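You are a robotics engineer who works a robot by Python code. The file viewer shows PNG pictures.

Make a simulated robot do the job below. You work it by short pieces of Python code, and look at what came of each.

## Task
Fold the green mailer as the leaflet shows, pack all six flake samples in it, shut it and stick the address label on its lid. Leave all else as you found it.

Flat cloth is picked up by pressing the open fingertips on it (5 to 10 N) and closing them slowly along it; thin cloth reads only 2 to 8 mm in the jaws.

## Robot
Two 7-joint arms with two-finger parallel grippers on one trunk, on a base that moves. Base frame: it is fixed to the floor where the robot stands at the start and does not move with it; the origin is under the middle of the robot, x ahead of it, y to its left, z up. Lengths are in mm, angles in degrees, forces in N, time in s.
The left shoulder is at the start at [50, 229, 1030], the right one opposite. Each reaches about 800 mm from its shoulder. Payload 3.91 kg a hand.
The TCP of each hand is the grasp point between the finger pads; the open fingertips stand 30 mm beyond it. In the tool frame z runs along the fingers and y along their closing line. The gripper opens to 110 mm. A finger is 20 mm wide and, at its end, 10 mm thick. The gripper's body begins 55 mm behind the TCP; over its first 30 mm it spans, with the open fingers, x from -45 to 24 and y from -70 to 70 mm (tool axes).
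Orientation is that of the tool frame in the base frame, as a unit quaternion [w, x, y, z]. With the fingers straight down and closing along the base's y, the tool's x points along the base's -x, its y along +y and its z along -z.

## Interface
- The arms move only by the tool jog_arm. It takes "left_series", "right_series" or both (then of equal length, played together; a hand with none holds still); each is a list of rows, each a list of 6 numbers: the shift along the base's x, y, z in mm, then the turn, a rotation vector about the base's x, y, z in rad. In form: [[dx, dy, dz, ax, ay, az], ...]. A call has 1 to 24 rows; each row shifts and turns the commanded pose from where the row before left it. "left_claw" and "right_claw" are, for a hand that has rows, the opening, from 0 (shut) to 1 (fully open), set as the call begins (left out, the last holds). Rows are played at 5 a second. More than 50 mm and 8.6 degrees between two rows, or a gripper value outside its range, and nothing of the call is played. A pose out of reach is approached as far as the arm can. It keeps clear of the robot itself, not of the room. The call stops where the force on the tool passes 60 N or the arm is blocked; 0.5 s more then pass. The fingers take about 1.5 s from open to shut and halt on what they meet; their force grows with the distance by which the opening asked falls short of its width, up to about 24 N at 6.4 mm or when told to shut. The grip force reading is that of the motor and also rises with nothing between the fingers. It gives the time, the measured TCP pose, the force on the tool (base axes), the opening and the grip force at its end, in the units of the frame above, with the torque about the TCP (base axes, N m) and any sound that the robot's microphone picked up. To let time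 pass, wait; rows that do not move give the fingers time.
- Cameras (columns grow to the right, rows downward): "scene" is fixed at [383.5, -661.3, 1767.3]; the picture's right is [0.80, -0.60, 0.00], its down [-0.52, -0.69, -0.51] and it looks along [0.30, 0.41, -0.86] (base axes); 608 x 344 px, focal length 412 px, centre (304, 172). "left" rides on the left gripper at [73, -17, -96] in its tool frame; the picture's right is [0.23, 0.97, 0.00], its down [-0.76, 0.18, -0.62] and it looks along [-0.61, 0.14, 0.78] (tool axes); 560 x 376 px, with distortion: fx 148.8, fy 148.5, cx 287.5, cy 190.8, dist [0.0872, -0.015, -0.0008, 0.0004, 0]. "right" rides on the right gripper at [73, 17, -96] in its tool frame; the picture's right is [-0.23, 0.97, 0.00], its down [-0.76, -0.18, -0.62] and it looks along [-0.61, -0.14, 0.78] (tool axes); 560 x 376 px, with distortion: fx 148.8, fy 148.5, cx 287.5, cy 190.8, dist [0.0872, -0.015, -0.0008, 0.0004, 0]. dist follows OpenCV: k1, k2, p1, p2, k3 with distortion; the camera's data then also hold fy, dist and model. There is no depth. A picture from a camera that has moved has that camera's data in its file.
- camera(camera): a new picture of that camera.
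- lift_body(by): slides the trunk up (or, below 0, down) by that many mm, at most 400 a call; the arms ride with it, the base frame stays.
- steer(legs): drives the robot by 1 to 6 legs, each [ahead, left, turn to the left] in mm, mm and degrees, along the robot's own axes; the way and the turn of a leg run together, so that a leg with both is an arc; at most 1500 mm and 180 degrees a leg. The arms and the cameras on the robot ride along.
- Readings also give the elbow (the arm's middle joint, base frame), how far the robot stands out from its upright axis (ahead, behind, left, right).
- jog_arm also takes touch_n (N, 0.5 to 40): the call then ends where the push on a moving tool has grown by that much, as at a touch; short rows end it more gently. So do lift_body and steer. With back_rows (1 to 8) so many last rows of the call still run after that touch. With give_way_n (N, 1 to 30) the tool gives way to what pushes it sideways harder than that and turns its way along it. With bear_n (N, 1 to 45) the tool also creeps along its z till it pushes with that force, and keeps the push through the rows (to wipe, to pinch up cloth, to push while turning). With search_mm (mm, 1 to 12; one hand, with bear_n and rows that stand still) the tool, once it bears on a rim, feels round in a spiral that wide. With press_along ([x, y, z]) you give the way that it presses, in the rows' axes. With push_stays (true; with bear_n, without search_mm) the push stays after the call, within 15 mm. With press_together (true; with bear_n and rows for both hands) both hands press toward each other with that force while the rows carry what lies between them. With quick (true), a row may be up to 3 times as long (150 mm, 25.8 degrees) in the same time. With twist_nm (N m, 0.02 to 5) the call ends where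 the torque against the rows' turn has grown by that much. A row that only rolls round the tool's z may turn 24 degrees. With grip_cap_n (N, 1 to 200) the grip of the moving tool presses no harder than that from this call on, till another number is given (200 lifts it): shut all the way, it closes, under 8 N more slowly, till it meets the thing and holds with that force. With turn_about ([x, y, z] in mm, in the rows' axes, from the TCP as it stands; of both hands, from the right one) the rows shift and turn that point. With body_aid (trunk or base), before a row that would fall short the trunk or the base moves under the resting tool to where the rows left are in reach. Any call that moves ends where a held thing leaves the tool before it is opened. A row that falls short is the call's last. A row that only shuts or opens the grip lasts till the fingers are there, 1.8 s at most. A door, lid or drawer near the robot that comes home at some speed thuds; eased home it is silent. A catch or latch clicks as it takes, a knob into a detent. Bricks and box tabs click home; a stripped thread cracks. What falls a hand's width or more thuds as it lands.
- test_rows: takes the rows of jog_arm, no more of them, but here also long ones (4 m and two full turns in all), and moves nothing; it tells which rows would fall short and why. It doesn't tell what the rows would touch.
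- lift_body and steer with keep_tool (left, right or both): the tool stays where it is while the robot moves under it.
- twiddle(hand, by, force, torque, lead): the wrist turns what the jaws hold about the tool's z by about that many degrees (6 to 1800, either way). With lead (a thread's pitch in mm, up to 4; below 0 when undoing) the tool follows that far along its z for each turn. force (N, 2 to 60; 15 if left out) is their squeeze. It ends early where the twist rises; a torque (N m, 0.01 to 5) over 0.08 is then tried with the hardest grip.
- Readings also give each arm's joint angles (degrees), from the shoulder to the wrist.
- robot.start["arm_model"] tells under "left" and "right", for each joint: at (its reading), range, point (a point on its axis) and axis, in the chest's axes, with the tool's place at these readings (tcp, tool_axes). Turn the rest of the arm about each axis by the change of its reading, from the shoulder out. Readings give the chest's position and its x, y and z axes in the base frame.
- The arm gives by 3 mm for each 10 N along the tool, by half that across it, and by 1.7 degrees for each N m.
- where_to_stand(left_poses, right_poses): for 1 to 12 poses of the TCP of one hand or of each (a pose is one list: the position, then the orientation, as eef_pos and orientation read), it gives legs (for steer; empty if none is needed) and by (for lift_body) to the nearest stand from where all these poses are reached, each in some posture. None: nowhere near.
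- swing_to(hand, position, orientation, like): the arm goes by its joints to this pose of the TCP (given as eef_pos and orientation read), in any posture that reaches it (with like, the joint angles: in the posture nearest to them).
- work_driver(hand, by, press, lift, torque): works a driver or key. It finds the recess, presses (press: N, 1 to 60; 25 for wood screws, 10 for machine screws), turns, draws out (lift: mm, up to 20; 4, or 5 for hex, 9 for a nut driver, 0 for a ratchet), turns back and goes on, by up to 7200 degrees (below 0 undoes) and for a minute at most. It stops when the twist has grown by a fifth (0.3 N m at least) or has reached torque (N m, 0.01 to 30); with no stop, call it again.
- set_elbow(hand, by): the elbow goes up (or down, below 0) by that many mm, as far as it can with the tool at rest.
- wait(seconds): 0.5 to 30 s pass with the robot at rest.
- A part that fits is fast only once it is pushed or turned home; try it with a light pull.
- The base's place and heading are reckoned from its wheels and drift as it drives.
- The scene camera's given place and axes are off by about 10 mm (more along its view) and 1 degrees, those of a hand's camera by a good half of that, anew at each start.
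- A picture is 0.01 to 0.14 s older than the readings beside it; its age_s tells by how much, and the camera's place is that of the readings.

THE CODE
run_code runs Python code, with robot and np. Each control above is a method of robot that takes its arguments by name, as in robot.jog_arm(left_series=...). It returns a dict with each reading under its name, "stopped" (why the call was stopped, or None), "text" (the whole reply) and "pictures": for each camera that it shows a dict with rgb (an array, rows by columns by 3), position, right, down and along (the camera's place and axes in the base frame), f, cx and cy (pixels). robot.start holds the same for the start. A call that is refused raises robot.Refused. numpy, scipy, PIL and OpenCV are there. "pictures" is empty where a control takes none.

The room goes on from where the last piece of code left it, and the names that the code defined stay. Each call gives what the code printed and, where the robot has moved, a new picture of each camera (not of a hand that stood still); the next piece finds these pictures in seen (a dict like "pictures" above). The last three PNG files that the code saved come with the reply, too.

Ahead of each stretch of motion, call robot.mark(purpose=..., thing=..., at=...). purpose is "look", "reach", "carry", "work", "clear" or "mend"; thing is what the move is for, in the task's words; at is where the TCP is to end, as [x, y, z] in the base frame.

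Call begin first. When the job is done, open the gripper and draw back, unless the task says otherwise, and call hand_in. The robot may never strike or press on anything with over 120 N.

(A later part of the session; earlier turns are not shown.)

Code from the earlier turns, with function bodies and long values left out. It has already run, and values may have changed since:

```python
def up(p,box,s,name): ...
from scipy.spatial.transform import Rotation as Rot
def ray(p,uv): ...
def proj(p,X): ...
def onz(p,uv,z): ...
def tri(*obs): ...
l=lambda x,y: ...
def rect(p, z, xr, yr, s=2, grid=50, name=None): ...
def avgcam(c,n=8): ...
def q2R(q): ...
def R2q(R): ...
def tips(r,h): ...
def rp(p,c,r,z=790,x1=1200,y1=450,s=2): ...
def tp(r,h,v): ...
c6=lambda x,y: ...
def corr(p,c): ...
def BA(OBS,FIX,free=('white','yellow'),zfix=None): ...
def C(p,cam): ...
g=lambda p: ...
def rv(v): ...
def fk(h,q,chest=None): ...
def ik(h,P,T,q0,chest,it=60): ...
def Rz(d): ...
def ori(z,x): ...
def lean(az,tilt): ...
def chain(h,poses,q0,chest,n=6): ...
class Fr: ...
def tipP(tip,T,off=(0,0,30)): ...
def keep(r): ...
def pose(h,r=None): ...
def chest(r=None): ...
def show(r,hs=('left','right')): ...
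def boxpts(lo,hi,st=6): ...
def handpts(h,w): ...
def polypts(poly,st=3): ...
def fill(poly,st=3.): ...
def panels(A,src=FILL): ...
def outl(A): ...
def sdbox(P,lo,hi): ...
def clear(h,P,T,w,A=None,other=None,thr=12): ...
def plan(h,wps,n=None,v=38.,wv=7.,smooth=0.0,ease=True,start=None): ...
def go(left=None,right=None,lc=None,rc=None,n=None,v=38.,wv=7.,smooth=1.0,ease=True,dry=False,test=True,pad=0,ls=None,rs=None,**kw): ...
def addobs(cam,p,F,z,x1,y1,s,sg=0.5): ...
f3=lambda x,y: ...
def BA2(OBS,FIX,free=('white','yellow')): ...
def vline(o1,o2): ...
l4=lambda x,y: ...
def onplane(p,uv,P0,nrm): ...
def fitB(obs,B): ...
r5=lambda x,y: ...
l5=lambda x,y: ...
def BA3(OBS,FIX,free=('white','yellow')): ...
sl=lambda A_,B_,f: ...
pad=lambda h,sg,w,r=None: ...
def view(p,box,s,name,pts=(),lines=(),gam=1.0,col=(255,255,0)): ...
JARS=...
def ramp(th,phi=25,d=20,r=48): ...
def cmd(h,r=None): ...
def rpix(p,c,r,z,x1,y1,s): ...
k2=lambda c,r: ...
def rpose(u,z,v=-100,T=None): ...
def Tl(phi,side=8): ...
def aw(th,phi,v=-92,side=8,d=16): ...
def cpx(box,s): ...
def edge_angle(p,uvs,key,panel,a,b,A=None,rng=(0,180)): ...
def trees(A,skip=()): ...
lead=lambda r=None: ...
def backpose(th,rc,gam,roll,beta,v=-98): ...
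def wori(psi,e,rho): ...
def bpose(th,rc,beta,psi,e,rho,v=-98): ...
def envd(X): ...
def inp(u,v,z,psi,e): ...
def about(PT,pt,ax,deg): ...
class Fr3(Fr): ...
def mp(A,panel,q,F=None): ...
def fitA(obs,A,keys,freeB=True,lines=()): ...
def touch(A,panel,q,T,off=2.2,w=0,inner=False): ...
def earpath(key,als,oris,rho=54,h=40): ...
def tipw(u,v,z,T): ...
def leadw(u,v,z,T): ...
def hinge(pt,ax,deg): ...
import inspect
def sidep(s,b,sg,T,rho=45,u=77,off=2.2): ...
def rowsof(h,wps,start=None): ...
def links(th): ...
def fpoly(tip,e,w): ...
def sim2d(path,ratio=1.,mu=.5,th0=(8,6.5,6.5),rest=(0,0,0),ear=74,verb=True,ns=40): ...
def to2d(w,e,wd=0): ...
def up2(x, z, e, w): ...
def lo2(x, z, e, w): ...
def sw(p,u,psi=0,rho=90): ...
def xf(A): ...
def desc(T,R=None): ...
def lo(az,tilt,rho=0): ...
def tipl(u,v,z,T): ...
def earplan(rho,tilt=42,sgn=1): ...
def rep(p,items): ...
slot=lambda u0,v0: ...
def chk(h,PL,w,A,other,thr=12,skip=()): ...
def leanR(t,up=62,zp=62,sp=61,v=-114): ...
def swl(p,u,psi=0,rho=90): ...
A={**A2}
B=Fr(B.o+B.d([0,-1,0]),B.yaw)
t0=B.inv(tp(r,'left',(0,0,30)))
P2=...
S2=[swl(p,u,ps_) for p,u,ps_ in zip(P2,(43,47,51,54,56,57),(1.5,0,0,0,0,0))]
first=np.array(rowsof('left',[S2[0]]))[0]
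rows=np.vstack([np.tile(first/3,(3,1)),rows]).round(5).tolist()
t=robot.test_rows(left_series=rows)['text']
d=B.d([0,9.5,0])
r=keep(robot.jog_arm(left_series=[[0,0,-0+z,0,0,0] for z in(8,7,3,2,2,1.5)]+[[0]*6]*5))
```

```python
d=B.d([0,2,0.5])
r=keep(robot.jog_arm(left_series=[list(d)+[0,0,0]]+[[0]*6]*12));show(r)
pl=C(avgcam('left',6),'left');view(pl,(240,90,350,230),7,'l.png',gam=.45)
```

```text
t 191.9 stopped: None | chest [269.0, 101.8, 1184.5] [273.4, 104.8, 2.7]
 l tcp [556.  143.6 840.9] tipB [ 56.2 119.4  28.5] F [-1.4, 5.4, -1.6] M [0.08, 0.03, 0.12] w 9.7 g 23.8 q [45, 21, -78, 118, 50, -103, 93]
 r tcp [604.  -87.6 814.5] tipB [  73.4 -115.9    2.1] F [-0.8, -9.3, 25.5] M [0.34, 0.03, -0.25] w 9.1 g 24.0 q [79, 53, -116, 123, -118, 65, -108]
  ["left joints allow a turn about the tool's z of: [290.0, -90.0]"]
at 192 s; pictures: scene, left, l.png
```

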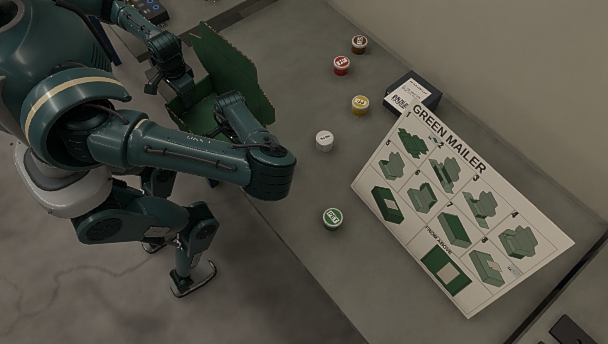

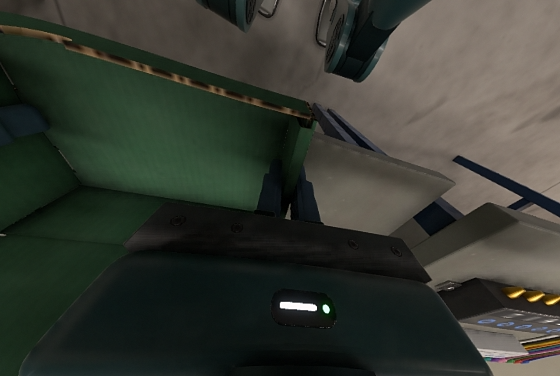

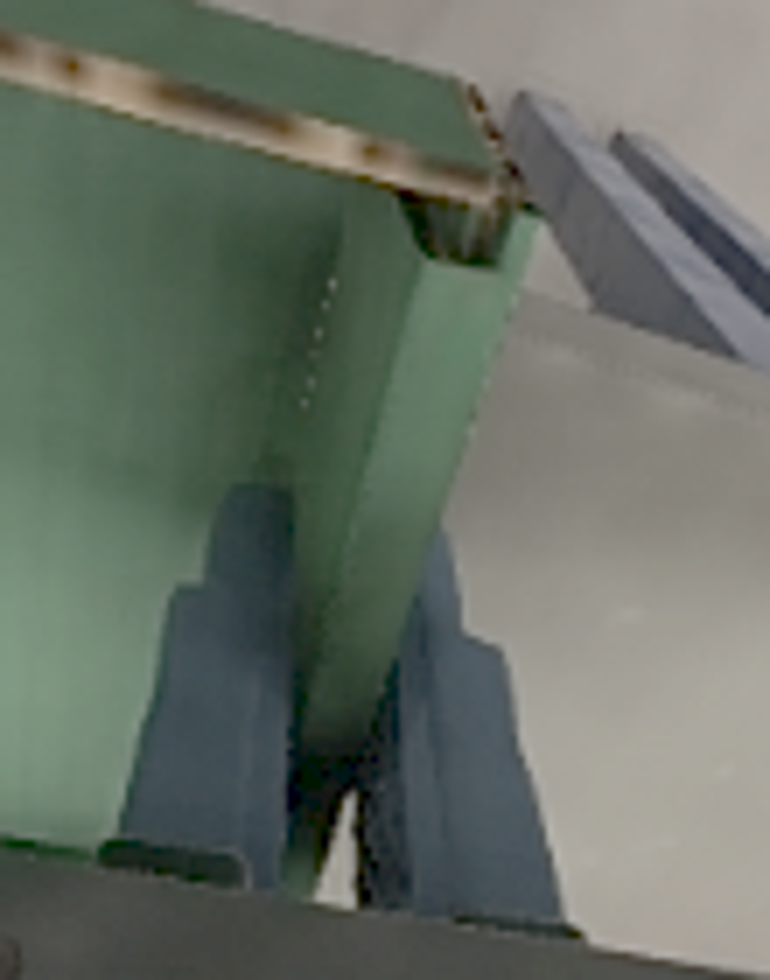

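```python
d=B.d([0,1,0]);w_=B.d([np.radians(2.),0,0])
r=keep(robot.jog_arm(left_series=[list(d)+list(w_),[0]*6,[0]*6]+[[0,0,-2.5,0,0,0]]*6+[[0]*6]*3));show(r)
pl=C(avgcam('left',6),'left');view(pl,(240,90,350,230),7,'l.png',gam=.45)
```

```text
t 194.4 stopped: None | chest [268.0, 101.7, 1183.3] [273.4, 104.7, 2.7]
 l tcp [555.6 143.5 836.3] tipB [ 55.8 120.   23.9] F [-6.9, 14.3, 24.3] M [-0.47, -0.04, 0.15] w 9.0 g 24.2 q [48, 21, -82, 117, 52, -100, 95]
 r tcp [604.2 -85.2 814.8] tipB [  73.9 -114.1    2.4] F [2.5, -4.9, 24.6] M [-0.04, 0.04, -0.23] w 9.1 g 24.0 q [79, 52, -116, 123, -118, 65, -107]
  ["left joints allow a turn about the tool's z of: [290.0, -90.0]"]
at 194 s; pictures: scene, left, l.png
```

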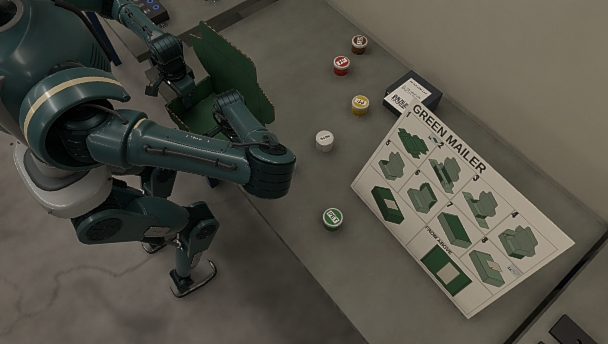

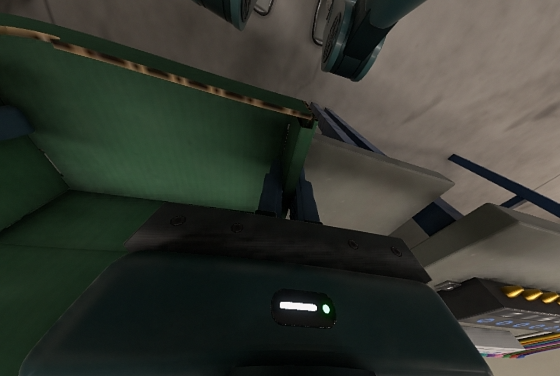

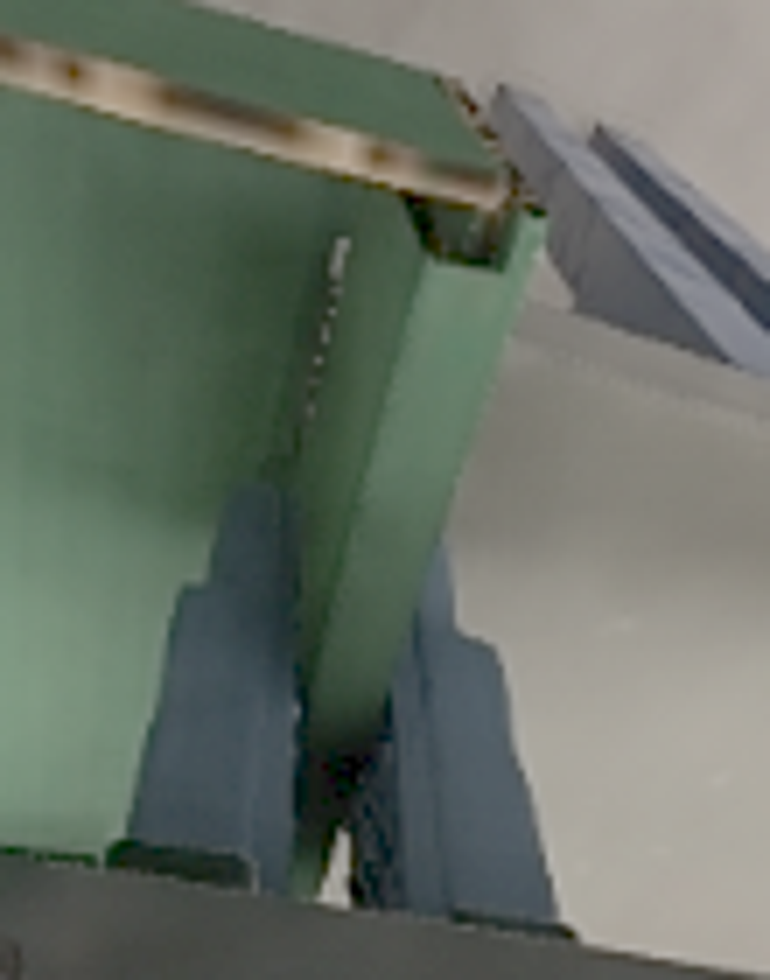

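```python
d=B.d([-.5,2,-2.5])
r=keep(robot.jog_arm(left_series=[list(d)+[0,0,0]]*2+[[0,0,-2.5,0,0,0]]*4+[[0]*6]*3));show(r)
pl=C(avgcam('left',6),'left');view(pl,(240,90,350,230),7,'l.png',gam=.45)
```

```text
t 196.3 stopped: None | chest [269.0, 101.5, 1183.1] [273.4, 104.7, 2.7]
 l tcp [556.6 144.3 824.9] tipB [ 57.1 120.4  12.5] F [-0.1, 3.2, 30.4] M [-0.4, -0.09, 0.09] w 9.6 g 24.1 q [48, 22, -83, 116, 50, -99, 95]
 r tcp [604.2 -85.3 814.8] tipB [  73.9 -114.1    2.4] F [1.0, -3.1, 23.4] M [-0.1, 0.17, -0.23] w 9.1 g 23.7 q [79, 52, -116, 123, -118, 65, -107]
  ["left joints allow a turn about the tool's z of: [290.0, -100.0]", 'heard: click, click']
at 196 s; pictures: scene, left, l.png
```

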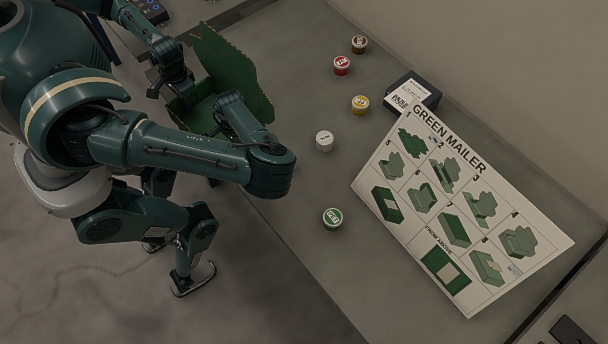

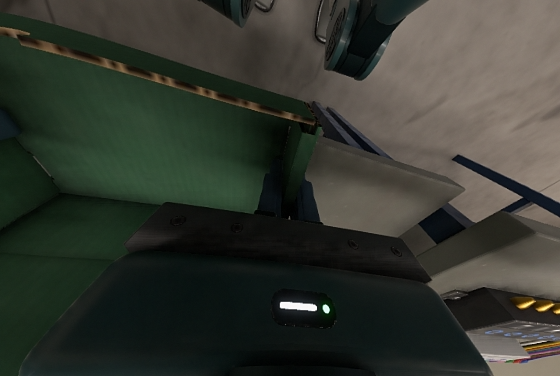

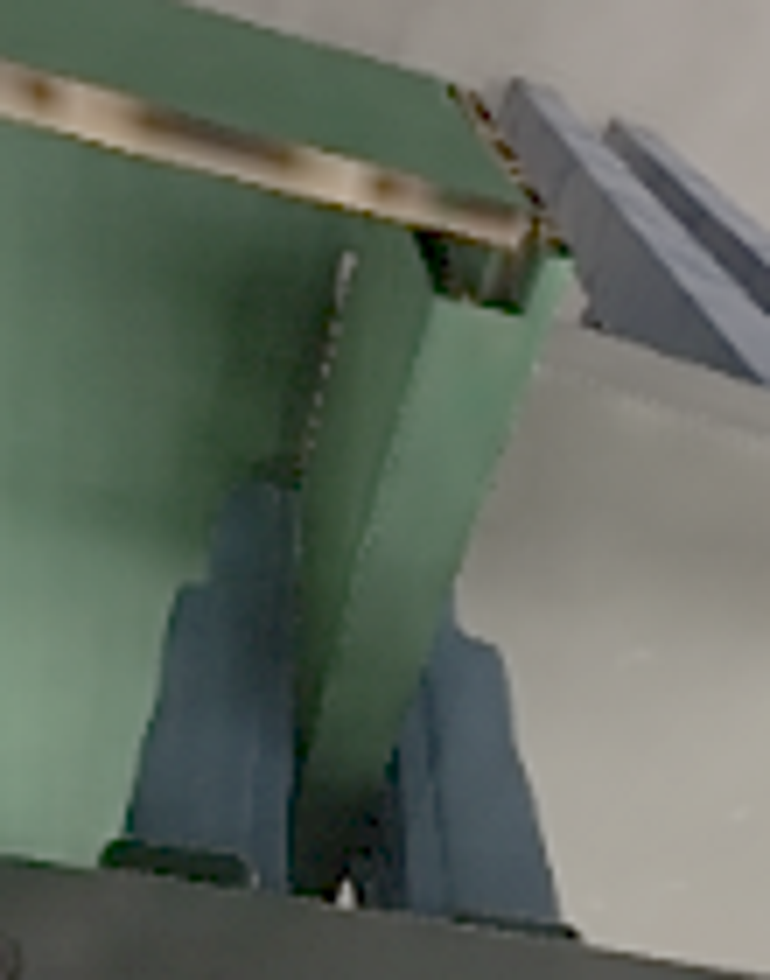

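```python
A.update(sideL=90,inL=180,feL=90,beL=90,front=89.5,back=90)
pl=C(avgcam('left',6),'left');pr=C(avgcam('right',6),'right');ps=C(avgcam('scene',8),'scene')
view(pl,(180,0,560,240),3,'l.png',gam=.7)
view(ps,(0,0,400,344),3,'s.png',gam=.7)
print('foot tip L cam',[onz(pl,(455,158),z).round() for z in(0,30)],[onz(pl,(315,103),z).round() for z in(0,30)])
print('scene foot',[onz(ps,(212,185),z).round() for z in(0,30)],[onz(ps,(120,64),z).round() for z in(0,30)])
print('robot toe',[onz(ps,(215,272),z).round() for z in(0,30)],[onz(ps,(173,296),z).round() for z in(0,30)])
print(robot.start.keys())
print(robot.where_to_stand(right_poses=[[1115,28,812]+[0,0,1,0]])['text'])
```

```text
foot tip L cam [array([ 541., 1309.,    0.]), array([ 539., 1270.,   30.])] [array([565., 316.,   0.]), array([562., 310.,  30.])]
scene foot [array([565., 322.,   0.]), array([562., 306.,  30.])] [array([ 539., 1310.,    0.]), array([ 536., 1276.,   30.])]
robot toe [array([361., -50.,   0.]), array([361., -61.,  30.])] [array([167., -33.,   0.]), array([171., -43.,  30.])]
dict_keys(['stopped', 'text', 't', 'left_eef_pos', 'left_orientation', 'left_force', 'left_torque', 'left_gripper_width', 'left_grasp_force', 'left_joint angles', 'left_elbow', 'right_eef_pos', 'right_orientation', 'right_force', 'right_torque', 'right_gripper_width', 'right_grasp_force', 'right_joint angles', 'right_elbow', 'trunk travel left (down, up)', 'robot x, y, heading', 'stands out', 'chest position', 'chest axes', 'pictures', 'arm_model'])
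legs: None
by: None
at 196 s; pictures: scene, l.png, s.png
```

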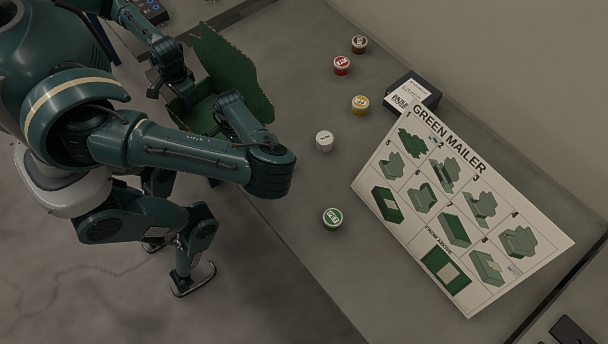

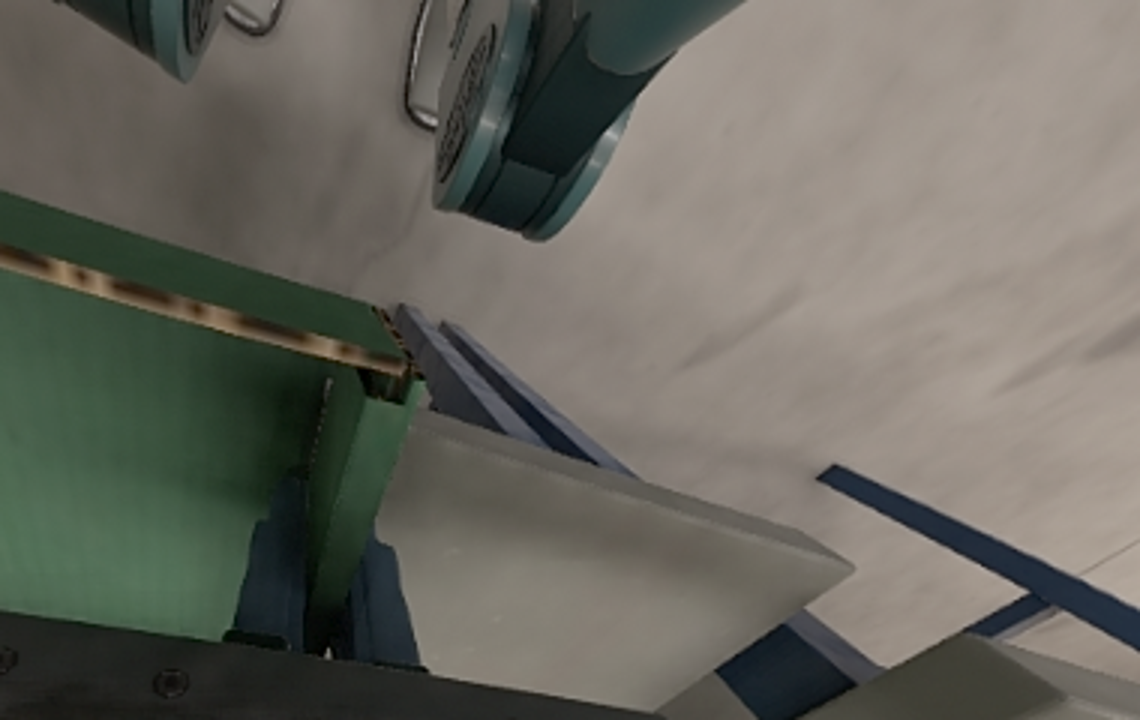

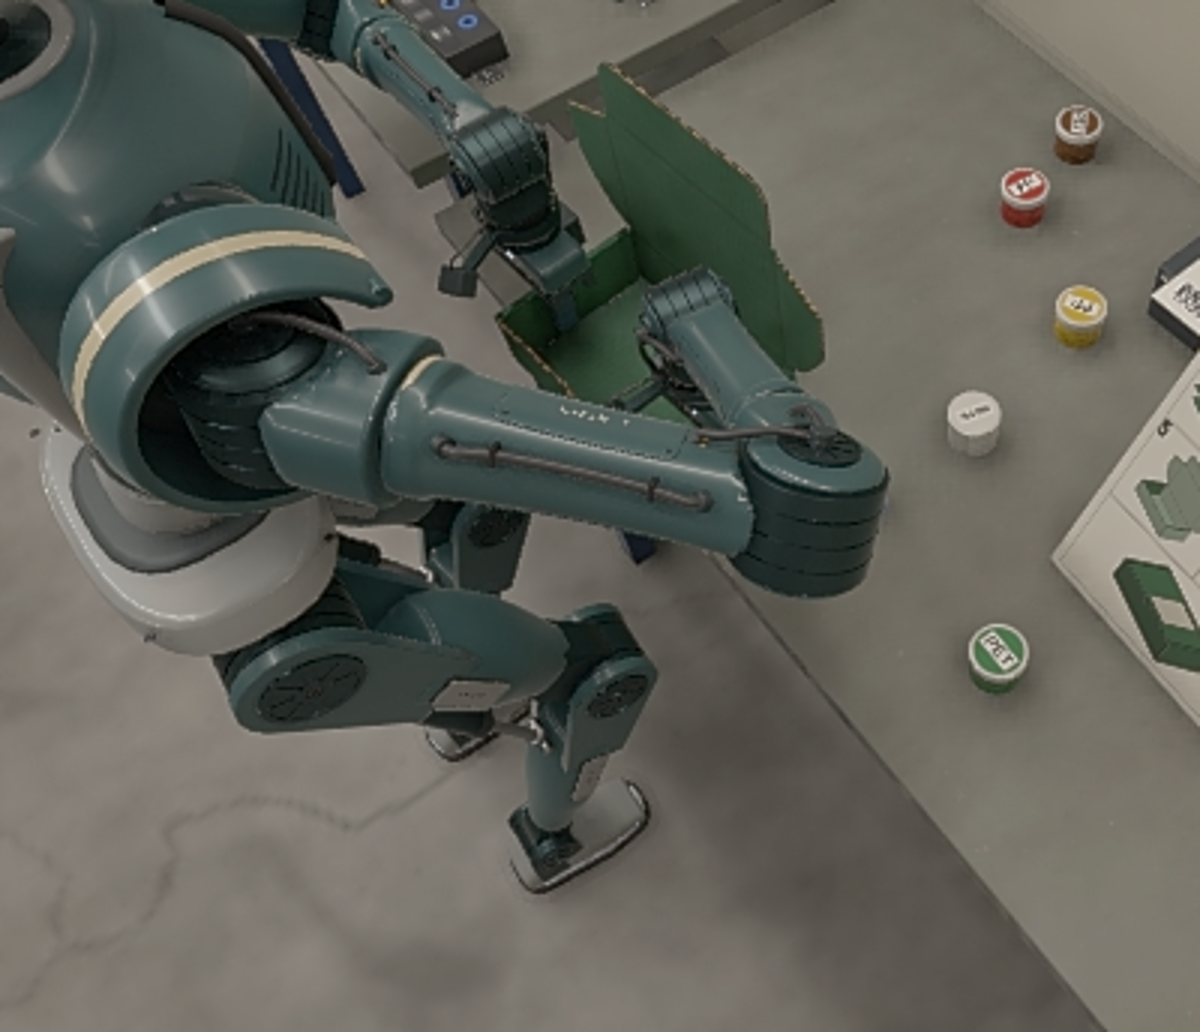

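```python
for z in(300,400,500):
    print(z,'Lknee by left cam',onz(pl,(326,70),z).round(),onz(pl,(361,80),z).round(),onz(pl,(388,45),z).round(),'| Rknee',onz(pl,(243,27),z).round(),'| scene Lknee',onz(ps,(177,172),z).round(),'Rknee',onz(ps,(219,222),z).round(),onz(ps,(204,202),z).round())
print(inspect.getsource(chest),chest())
def reach(h,P,T,ch,q0=None):
    best=None
    for q0 in ([40,30,-60,60,-60,60,-30],[60,40,-90,100,-100,70,-90],[80,30,-100,60,60,-60,0],[10,20,-10,50,0,50,0]):
        q,ep,er,pts=ik(h,np.array(P,float),T,q0,ch,80)
        if best is None or ep+3*er<best[0]: best=(ep+3*er,q,pts)
    return best
c0=chest()
def chat(x,y,z,hd):
    return (np.array([x,y,z],float),Rot.from_euler('z',hd,degrees=True).as_matrix())
for st in((368,90,1184,2.7),(368,60,1184,12),(368,60,1100,12),(350,40,1130,20)):
    ch=chat(*st);out=[]
    for n in('brown','red','yellow','blue'):
        j=JARS[n];sh_=ch[0]+ch[1]@np.array([50,-229,0]);az=np.degrees(np.arctan2(*(sh_[:2]-j)[::-1]))
        for tilt in(0,10,15,20,25,30,35,40,45,50):
            d=lean(az,tilt);T=ori(d,[np.cos(np.radians(az)),np.sin(np.radians(az)),0])
            e,q,pts=reach('right',[j[0],j[1],822],T,ch)
            if e<1 and q[3]>12: out.append((n,tilt,q.round().astype(int).tolist()));break
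    print(st,out)
```

```text
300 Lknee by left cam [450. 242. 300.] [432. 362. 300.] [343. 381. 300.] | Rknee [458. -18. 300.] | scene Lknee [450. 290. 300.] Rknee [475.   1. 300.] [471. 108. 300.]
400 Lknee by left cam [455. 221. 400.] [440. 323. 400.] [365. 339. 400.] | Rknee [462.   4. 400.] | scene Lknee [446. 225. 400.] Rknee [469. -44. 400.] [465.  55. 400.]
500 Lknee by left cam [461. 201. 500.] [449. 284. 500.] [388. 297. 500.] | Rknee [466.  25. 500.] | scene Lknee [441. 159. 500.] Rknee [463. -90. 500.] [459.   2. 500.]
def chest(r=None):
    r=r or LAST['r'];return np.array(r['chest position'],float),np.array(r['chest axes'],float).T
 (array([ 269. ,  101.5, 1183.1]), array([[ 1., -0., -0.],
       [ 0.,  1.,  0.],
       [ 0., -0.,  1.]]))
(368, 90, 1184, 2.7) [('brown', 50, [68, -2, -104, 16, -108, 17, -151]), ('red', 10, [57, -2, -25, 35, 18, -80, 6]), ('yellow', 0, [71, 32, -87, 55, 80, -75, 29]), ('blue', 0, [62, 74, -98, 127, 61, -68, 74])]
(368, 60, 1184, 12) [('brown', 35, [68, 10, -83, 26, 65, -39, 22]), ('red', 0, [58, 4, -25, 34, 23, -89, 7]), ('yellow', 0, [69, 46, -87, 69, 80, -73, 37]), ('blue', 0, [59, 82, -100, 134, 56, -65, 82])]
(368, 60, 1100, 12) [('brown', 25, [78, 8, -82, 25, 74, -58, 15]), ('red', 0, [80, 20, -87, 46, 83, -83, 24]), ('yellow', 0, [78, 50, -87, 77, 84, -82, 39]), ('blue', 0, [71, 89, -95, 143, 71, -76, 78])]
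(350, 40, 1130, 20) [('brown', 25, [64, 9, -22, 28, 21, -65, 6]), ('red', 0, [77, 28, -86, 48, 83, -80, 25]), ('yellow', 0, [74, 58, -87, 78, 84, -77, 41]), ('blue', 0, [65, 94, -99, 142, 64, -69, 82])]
at 196 s; pictures: none, as the robot has not moved
```

```python
def ony(p,uv,y):
    o,d=ray(p,uv);return (o+d*(y-o[1])/d[1]).round()
for nm,uv,ys in(('hip disc',(104,229),(-80,-110)),('knee disc',(205,232),(-80,-110)),('thigh top front',(128,207),(-60,-90)),('thigh cover front',(150,198),(0,-40)),('pelvis front',(111,185),(-20,-60)),('chest front',(109,55),(105,60))):
    print(nm,[ony(ps,uv,y) for y in ys])
view(ps,(260,20,460,240),5,'s.png',pts=[[*JARS[n],820] for n in JARS],gam=.8)
print(JARS)
```

```text
hip disc [array([208., -80., 811.]), array([ 217., -110.,  860.])]
knee disc [array([409., -80., 472.]), array([ 408., -110.,  538.])]
thigh top front [array([280., -60., 810.]), array([285., -90., 857.])]
thigh cover front [array([330.,   0., 698.]), array([334., -40., 762.])]
pelvis front [array([279., -20., 871.]), array([285., -60., 926.])]
chest front [array([ 434.,  105., 1108.]), array([ 431.,   60., 1146.])]
{'blue': array([ 677.7, -191.1]), 'white': array([ 803.5, -192.8]), 'yellow': array([ 960.2, -157.9]), 'red': array([1014.9,   -5.9]), 'brown': array([1115.2,   28.3]), 'green': array([ 673.5, -392.5])}
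at 196 s; pictures: s.png
```

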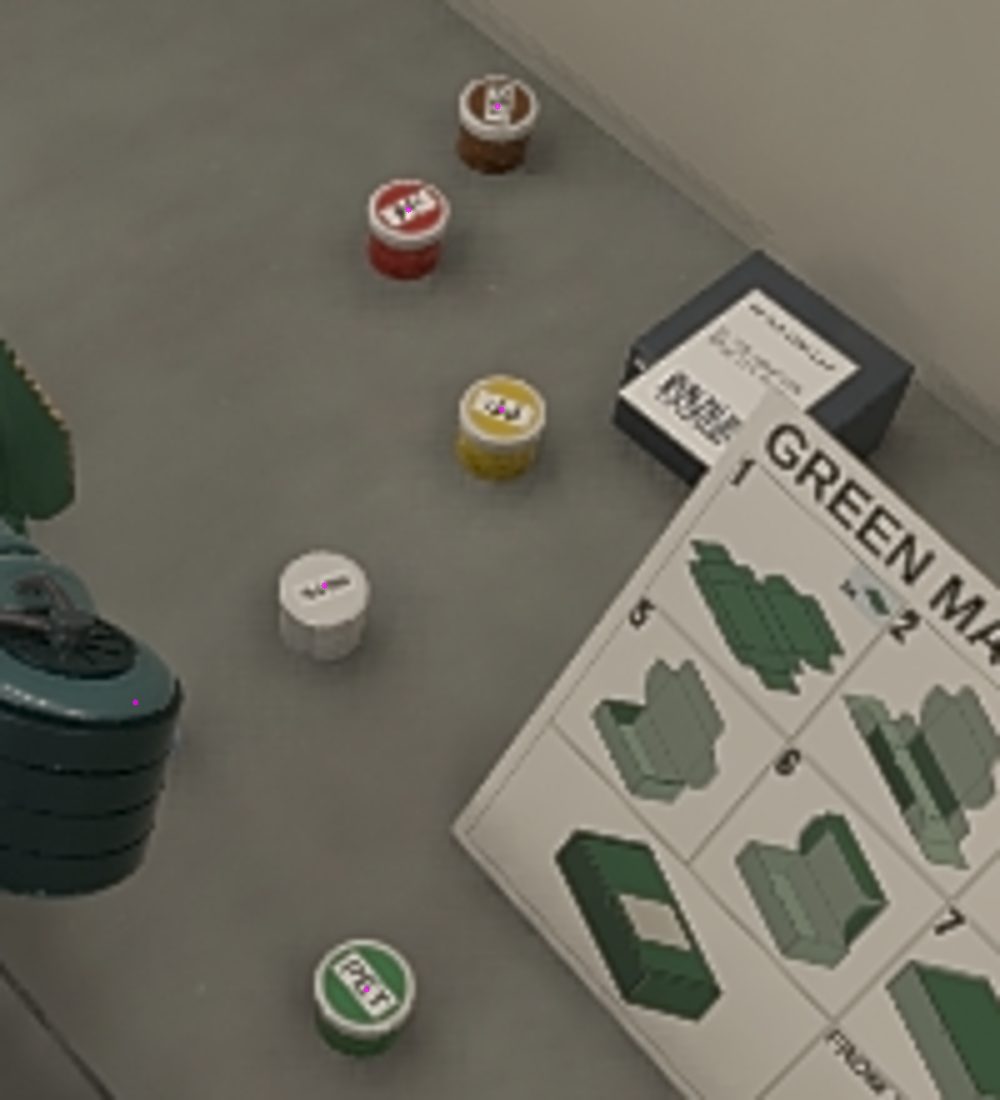

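```python
PLh,TLh=pose('left');PRh,TRh=pose('right')
# current box frame from the two pinched walls and the pictures
B=Fr(B.o+B.d([0,3,0]),B.yaw)
Bt=Fr([690,185,782.4],4.0)
def rigid(P,T,F0,F1,f,dz):
    F=Fr(F0.o*(1-f)+F1.o*f,F0.yaw*(1-f)+F1.yaw*f);return F.p(*F0.inv(P))+[0,0,dz],F.R@F0.R.T@T
fs=[0,0,.04,.13,.26,.42,.58,.74,.87,.96,1,1];dz=[0,3,5,5,5,5,5,5,5,4,1.5,0]
WL=[rigid(PLh,TLh,B,Bt,f,z) for f,z in zip(fs,dz)];WR=[rigid(PRh,TRh,B,Bt,f,z) for f,z in zip(fs,dz)]
rl=rowsof('left',WL,(PLh-[0,0,10.5],TLh));rr=rowsof('right',WR,(PRh-[0,0,9],TRh))
t=robot.test_rows(left_series=rl,right_series=rr)['text'];print(t,np.linalg.norm(np.array(rl)[:,:3],axis=1).max())
Bs=B;B=Bt;print(clear('left',*WL[-1],30,None,thr=30),clear('right',*WR[-1],30,None,thr=30));B=Bs
if 'fall short:' not in t:
    robot.mark(purpose='carry',thing='mailer, fully onto the table',at=WR[-1][0].round().tolist())
    r=keep(robot.jog_arm(left_series=rl,right_series=rr));B=Bt;show(r)
```

```text
every row is in reach 38.9304425396116
{'fing:table': 14} {'fing:table': 4}
t 199.0 stopped: None | chest [270.0, 100.2, 1184.1] [273.3, 104.7, 2.7]
 l tcp [737.8 307.7 825.3] tipB [ 56.4 119.6  12.9] F [-1.1, 0.8, 3.5] M [-0.61, -0.07, 0.1] w 9.4 g 23.4 q [57, 37, -74, 90, 63, -86, 52]
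 r tcp [771.6  74.1 815.4] tipB [  74.3 -116.5    3. ] F [0.2, -0.8, 0.2] M [0.04, -0.42, -0.28] w 9.0 g 24.1 q [78, 15, -105, 74, -98, 69, -120]
  ["left joints allow a turn about the tool's z of: [230.0, -170.0]", "right joints allow a turn about the tool's z of: [300.0, -50.0]"]
at 199 s; pictures: scene, right, left
```

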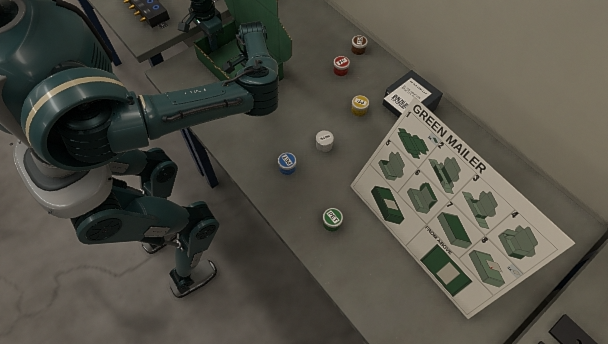

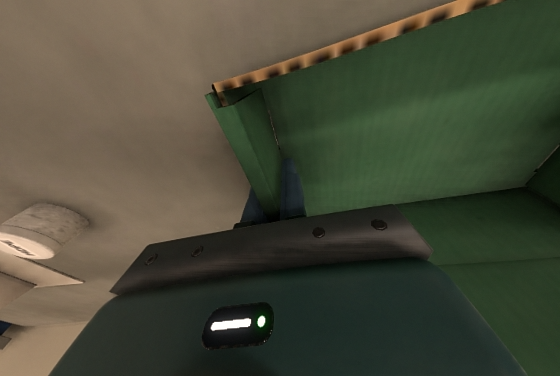

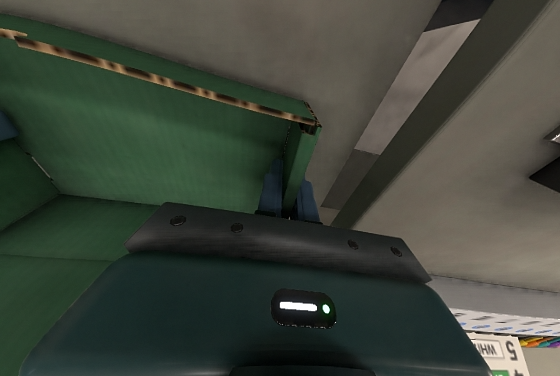

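```python
PLh,TLh=pose('left');PRh,TRh=pose('right')
Tv=B.R@ori([0,0,-1],[-1,0,0])
jb=JARS['blue']
WL=[(PLh+[0,0,85],TLh),(PLh+[-50,20,125],TLh),(np.array([575,400,975.]),lo(130,15,60)@np.eye(3))]
WL[2]=(np.array([575,400,975.]),B.R@ori(lean(110,15),[-1,0,0]))
WR=[(PRh+[0,0,92],TRh),(PRh+[-12,-60,112],Tv),(np.array([jb[0],jb[1]+25,905]),Tv),(np.array([jb[0],jb[1],878.]),Tv)]
n=13
rl,PL=plan('left',WL,n,smooth=.5);rr,PR=plan('right',WR,n,smooth=.5)
chk('left',PL[3:],40,A,None);chk('right',PR[3:],74,A,None)
rl=np.vstack([np.zeros((1,6)),rl]).round(5).tolist();rr=np.vstack([np.zeros((1,6)),rr]).round(5).tolist()
t=robot.test_rows(left_series=rl,right_series=rr)['text'];print(t,np.linalg.norm(np.array(rr)[:,:3],axis=1).max())
if 'fall short:' not in t:
    robot.mark(purpose='reach',thing='blue flake sample',at=WR[-1][0].round().tolist())
    r=keep(robot.jog_arm(left_series=rl,right_series=rr,left_claw=40/110,right_claw=74/110));show(r)
```

```text
{}
    {}
every row is in reach 32.69664892545565
t 204.3 stopped: None | chest [272.6, 101.2, 1186.1] [273.4, 104.7, 2.7]
 l tcp [574.6 395.3 970.8] tipB [-97.9 211.  159.3] F [0.4, -1.0, 0.9] M [-0.01, -0.01, 0.0] w 40.3 g 0.0 q [51, 85, -58, 135, 88, -75, 50]
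 r tcp [ 674.2 -190.5  877.9] tipB [ -42.1 -373.4   65.5] F [-0.2, -0.5, -0.2] M [0.05, -0.02, 0.01] w 74.4 g 0.1 q [84, 67, -106, 113, -101, 71, -134]
  ["left joints allow a turn about the tool's z of: [220.0, -120.0]", "right joints allow a turn about the tool's z of: [300.0, -40.0]"]
at 204 s; pictures: scene, right, left
```

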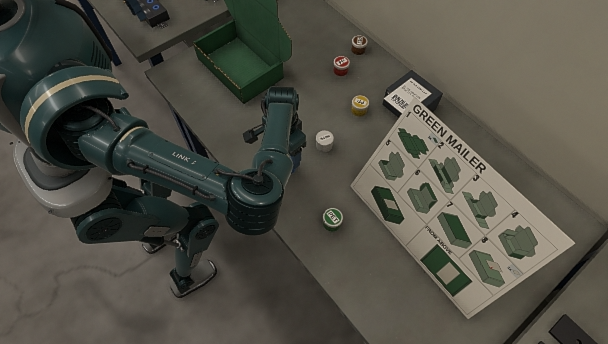

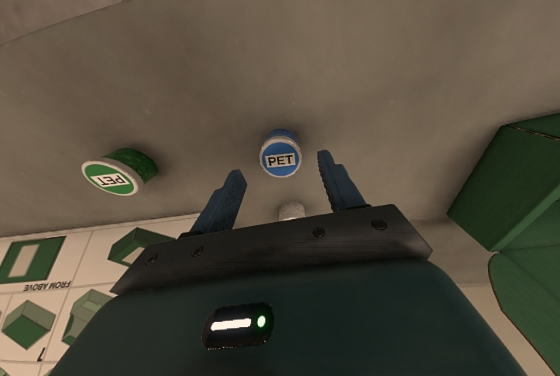

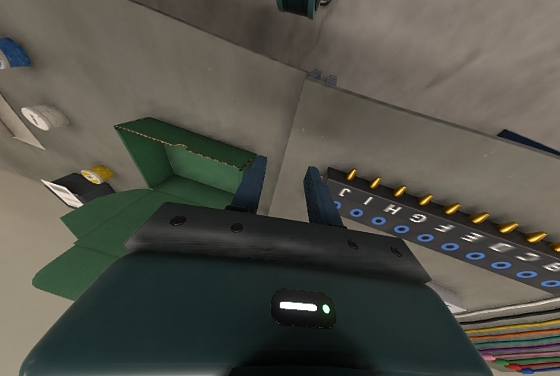

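```python
pl=C(avgcam('left',4),'left');pr=C(avgcam('right',6),'right');ps=C(avgcam('scene',8),'scene')
def circ(c,z,R): return [[c[0]+R*np.cos(a),c[1]+R*np.sin(a),z] for a in np.linspace(0,2*np.pi,25)]
L=[circ(JARS[n],z,R) for n in('blue','green','white') for z,R in((820,23.5),(780,22))]
view(pr,(60,110,340,230),4,'r.png',lines=L,gam=.8)
view(ps,(170,0,320,130),7,'s.png',lines=outl(A),gam=.7)
view(pl,(0,30,300,310),3,'l.png',lines=outl(A),gam=.7)
```

```text
at 204 s; pictures: r.png, s.png, l.png
```

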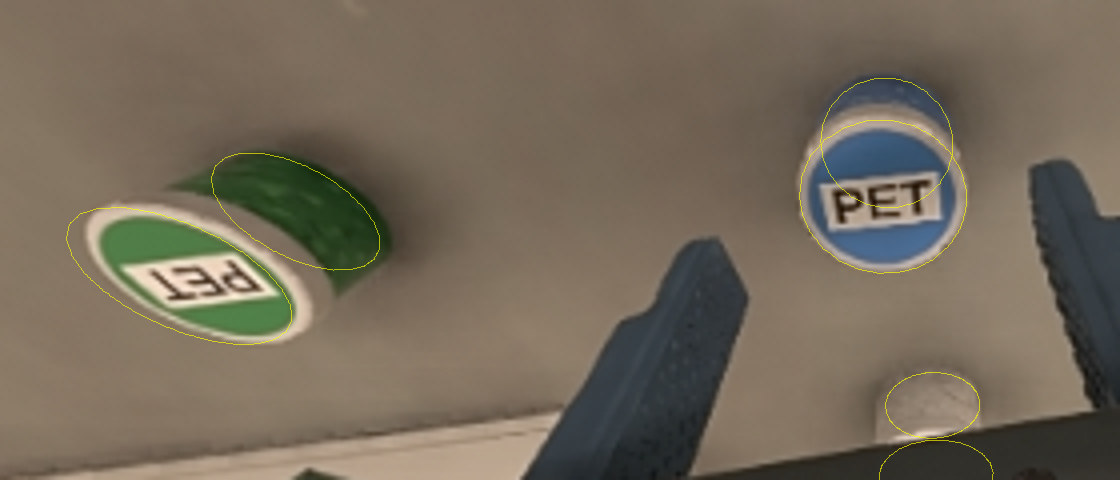

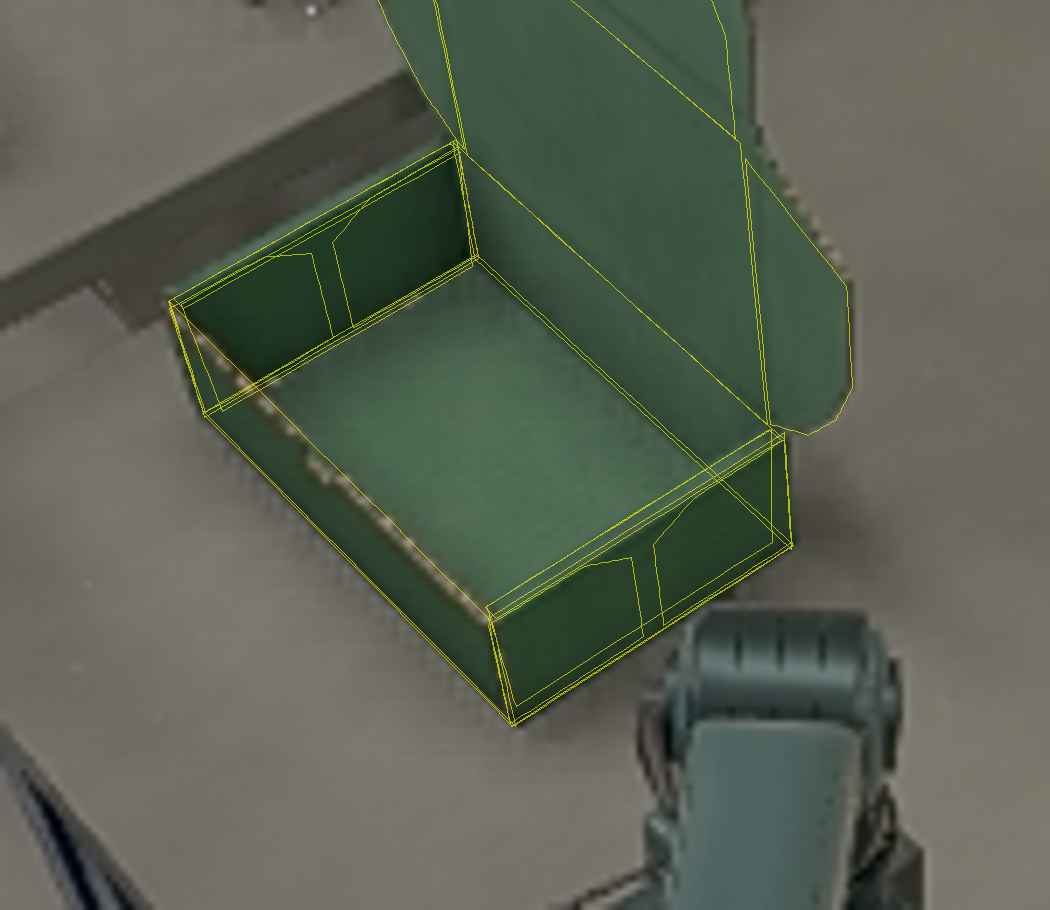

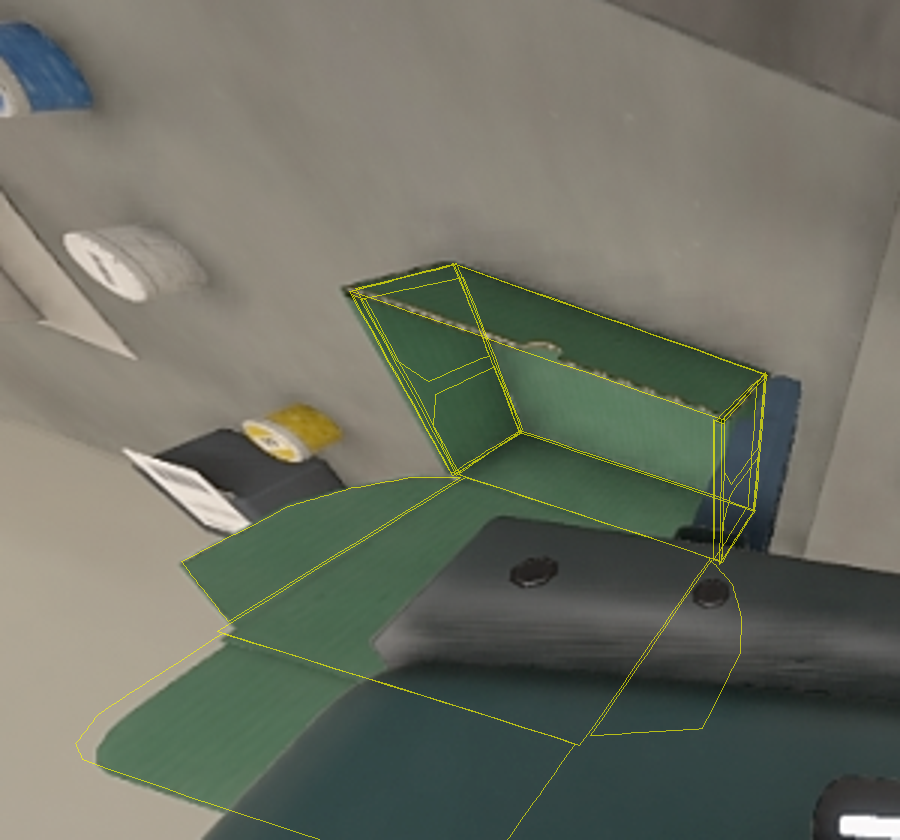

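```python
g=onz(pr,(60+198/4-.5,110+275/4-.5),820);print('green by hand cam',g,JARS['green'])
JARS['green']=(JARS['green']+g[:2])/2
CMD={'right':pose('right'),'left':pose('left')}
def mv(h,wps,claw=None,pre=0,post=0,v=42.,wv=7.5,smooth=.45,n=None,blend=.5,dry=False,check=None,**kw):
    rows,PL=plan(h,wps,n,v,wv,smooth,True,CMD[h])
    rows=np.vstack([np.zeros((pre,6)),rows,np.zeros((post,6))])
    assert len(rows)<=24 and np.linalg.norm(rows[:,:3],axis=1).max()<=50 and np.linalg.norm(rows[:,3:],axis=1).max()<=np.radians(8.6),(len(rows),np.linalg.norm(rows[:,:3],axis=1).max(),np.degrees(np.linalg.norm(rows[:,3:],axis=1).max()))
    a={h+'_series':rows.round(5).tolist()};t=robot.test_rows(**a)['text']
    if check is not None: chk(h,PL,check,A,None)
    if dry: print(len(rows),t[:300]);return PL
    if 'fall short:' in t: raise RuntimeError(t)
    if claw is not None: a[h+'_claw']=claw/110
    r=keep(robot.jog_arm(**a,**kw));show(r,[h]);P,T=pose(h)
    if r['stopped']: CMD[h]=(P,T);raise RuntimeError('stopped')
    Pc,Tc_=wps[-1];Pc=np.array(Pc,float);print('   err',(P-Pc).round(1))
    if np.linalg.norm(r[h+'_force'])<2.5: Pc=Pc+blend*(P-Pc)
    CMD[h]=(Pc,Tc_);return r
ZG=826.
def carry(slot,T,via=(),zg=ZG,off=np.zeros(3)):
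    P0,T0=CMD['right'];S=B.p(*slot,0);S[2]=zg+2.6;S=S+off
    return [(P0+[0,0,45],T0)]+list(via)+[(S*[1,1,0]+[0,0,925]+B.d([-4,-35,0]),T),(S+[0,0,55],T),(S,T)]
robot.mark(purpose='reach',thing='blue flake sample',at=[*jb.round(),ZG])
r=mv('right',[(np.array([*jb,ZG]),Tv)],v=20)
W=carry((60,65),Tv,via=[(np.array([700,-60,922.]),Tv)])
robot.mark(purpose='carry',thing='blue flake sample',at=W[-1][0].round().tolist())
JARS.pop('blue')
r=mv('right',W,claw=42,pre=3,check=47)
```

```text
green by hand cam [ 672.  -387.3  820. ] [ 673.5 -392.5]
t 205.4 stopped: None | chest [271.4, 99.7, 1179.2] [273.4, 104.7, 2.7]
 r tcp [ 679.6 -191.1  825.4] tipB [ -36.8 -374.5   13. ] F [-1.1, -0.3, -0.8] M [-0.01, -0.01, 0.03] w 74.4 g 0.2 q [79, 64, -108, 108, -104, 66, -134]
  ["right joints allow a turn about the tool's z of: [310.0, -40.0]"]
   err [ 1.9 -0.  -0.6]
    {'fing:spL': (7, 14), 'fing:inL': (8, 14)}
t 209.9 stopped: None | chest [271.5, 99.5, 1179.7] [273.4, 104.7, 2.7]
 r tcp [744.7 254.3 829.9] tipB [59.2 65.3 17.5] F [0.4, -1.2, -0.5] M [-0.05, -0.01, 0.02] w 47.5 g 20.9 q [75, -18, -102, 43, -94, 75, -119]
  ["right joints allow a turn about the tool's z of: [290.0, -50.0]"]
   err [-0.6  0.3  1.3]
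at 210 s; pictures: scene, right
```

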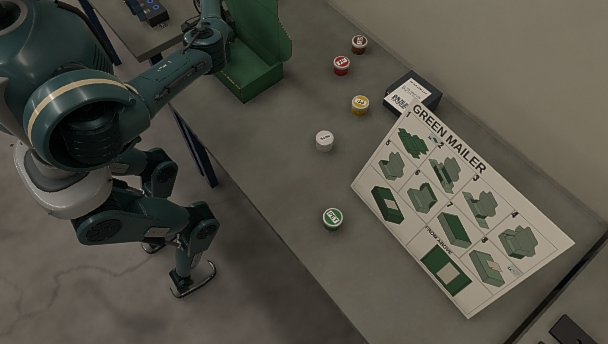

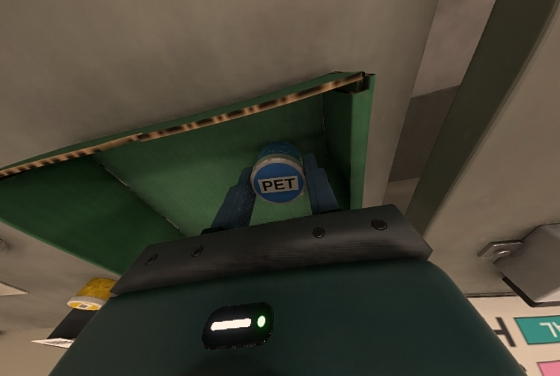

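```python
def release(T=None,dz=-1.5,up=72):
    P,T0=CMD['right'];robot.mark(purpose='clear',thing='flake sample in the mailer',at=(P+[0,0,up]).round().tolist())
    rows=[[0,0,dz,0,0,0],[0,0,up*.25,0,0,0],[0,0,up*.4,0,0,0],[0,0,up*.35-dz,0,0,0]]
    r=keep(robot.jog_arm(right_series=rows,right_claw=58/110));CMD['right']=(P+[0,0,up],T0);show(r,['right']);return r
def fetch(name,T,via=(),zg=ZG,off=np.zeros(3),hover=52):
    j=JARS[name];G=np.array([*j,zg])+off;P0,T0=CMD['right']
    robot.mark(purpose='reach',thing=name+' flake sample',at=G.round().tolist())
    return [(P0+B.d([-3,-30,12]),T0)]+list(via)+[(G+[0,0,hover+18]+np.r_[(P0-G)[:2]/np.linalg.norm((P0-G)[:2])*25,0],T),(G+[0,0,hover-12],T),(G,T)]
release()
W=fetch('green',Tv);jg=JARS.pop('green')
r=mv('right',W,claw=76,check=76,v=45)
print(r['right_gripper_width'])
```

```text
t 211.3 stopped: None | chest [271.5, 99.5, 1179.6] [273.4, 104.7, 2.7]
 r tcp [749.  255.6 900.3] tipB [63.6 66.3 87.9] F [0.1, -0.9, 0.0] M [-0.04, 0.03, -0.05] w 57.5 g 0.0 q [83, -15, -98, 49, -91, 81, -117]
  ["right joints allow a turn about the tool's z of: [290.0, -50.0]"]
    {}
t 215.1 stopped: None | chest [271.5, 99.5, 1180.1] [273.4, 104.7, 2.7]
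 r tcp [ 672.6 -388.8  825.5] tipB [ -57.6 -571.2   13.1] F [-1.0, 0.4, 0.2] M [0.01, -0.02, 0.03] w 76.5 g 0.1 q [77, 81, -106, 89, -92, 62, -172]
  ["right joints allow a turn about the tool's z of: [340.0, 0.0]"]
   err [-0.2  1.1 -0.5]
76.5
at 215 s; pictures: scene, right
```

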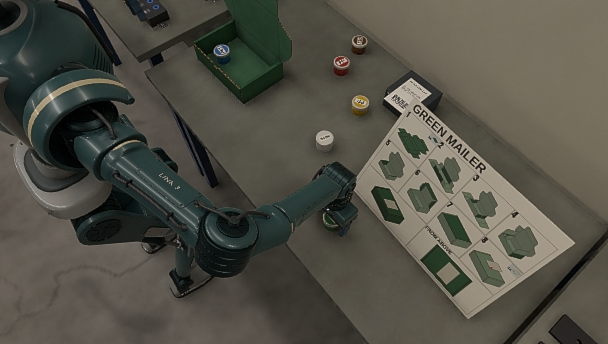

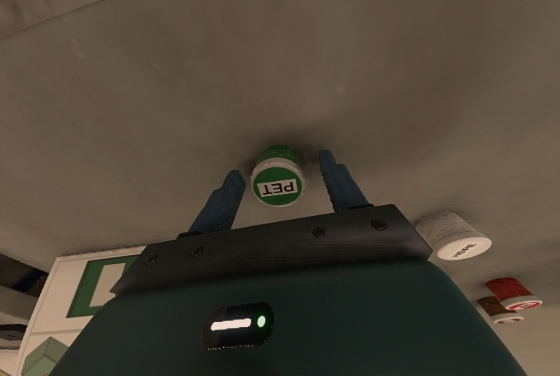

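```python
W=carry((60,0),Tv,via=[(np.array([690,-200,920.]),Tv)],zg=825.3)
robot.mark(purpose='carry',thing='green flake sample',at=W[-1][0].round().tolist())
r=mv('right',W,claw=42,pre=3,check=47,v=45)
assert 44<r['right_gripper_width']<50
release()
W=fetch('white',Tv);jw=JARS.pop('white')
r=mv('right',W,claw=76,check=76,v=45)
```

```text
{}
t 220.7 stopped: None | chest [270.5, 100.0, 1178.0] [273.4, 104.7, 2.7]
 r tcp [751.1 186.7 827.6] tipB [60.9 -2.6 15.2] F [0.5, 0.7, 1.3] M [0.03, -0.02, 0.0] w 47.6 g 23.5 q [77, -3, -103, 61, -95, 73, -115]
  ["right joints allow a turn about the tool's z of: [290.0, -50.0]"]
   err [ 1.2 -2.5 -0.3]
t 222.1 stopped: None | chest [270.6, 100.0, 1178.0] [273.4, 104.7, 2.7]
 r tcp [750.7 188.8 898.8] tipB [60.8 -0.4 86.4] F [0.5, -0.8, -0.2] M [-0.03, 0.01, -0.02] w 57.4 g 0.0 q [84, -1, -99, 66, -92, 80, -113]
  ["right joints allow a turn about the tool's z of: [280.0, -50.0]"]
    {}
t 224.8 stopped: None | chest [271.1, 100.3, 1180.4] [273.4, 104.7, 2.7]
 r tcp [ 804.6 -192.5  825.5] tipB [  87.9 -384.6   13.1] F [0.9, 0.6, -0.1] M [0.02, 0.04, 0.0] w 75.5 g 0.0 q [78, 47, -102, 76, -93, 68, -151]
  ["right joints allow a turn about the tool's z of: [320.0, -20.0]"]
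   err [ 1.1  0.3 -0.5]
at 225 s; pictures: scene, right
```

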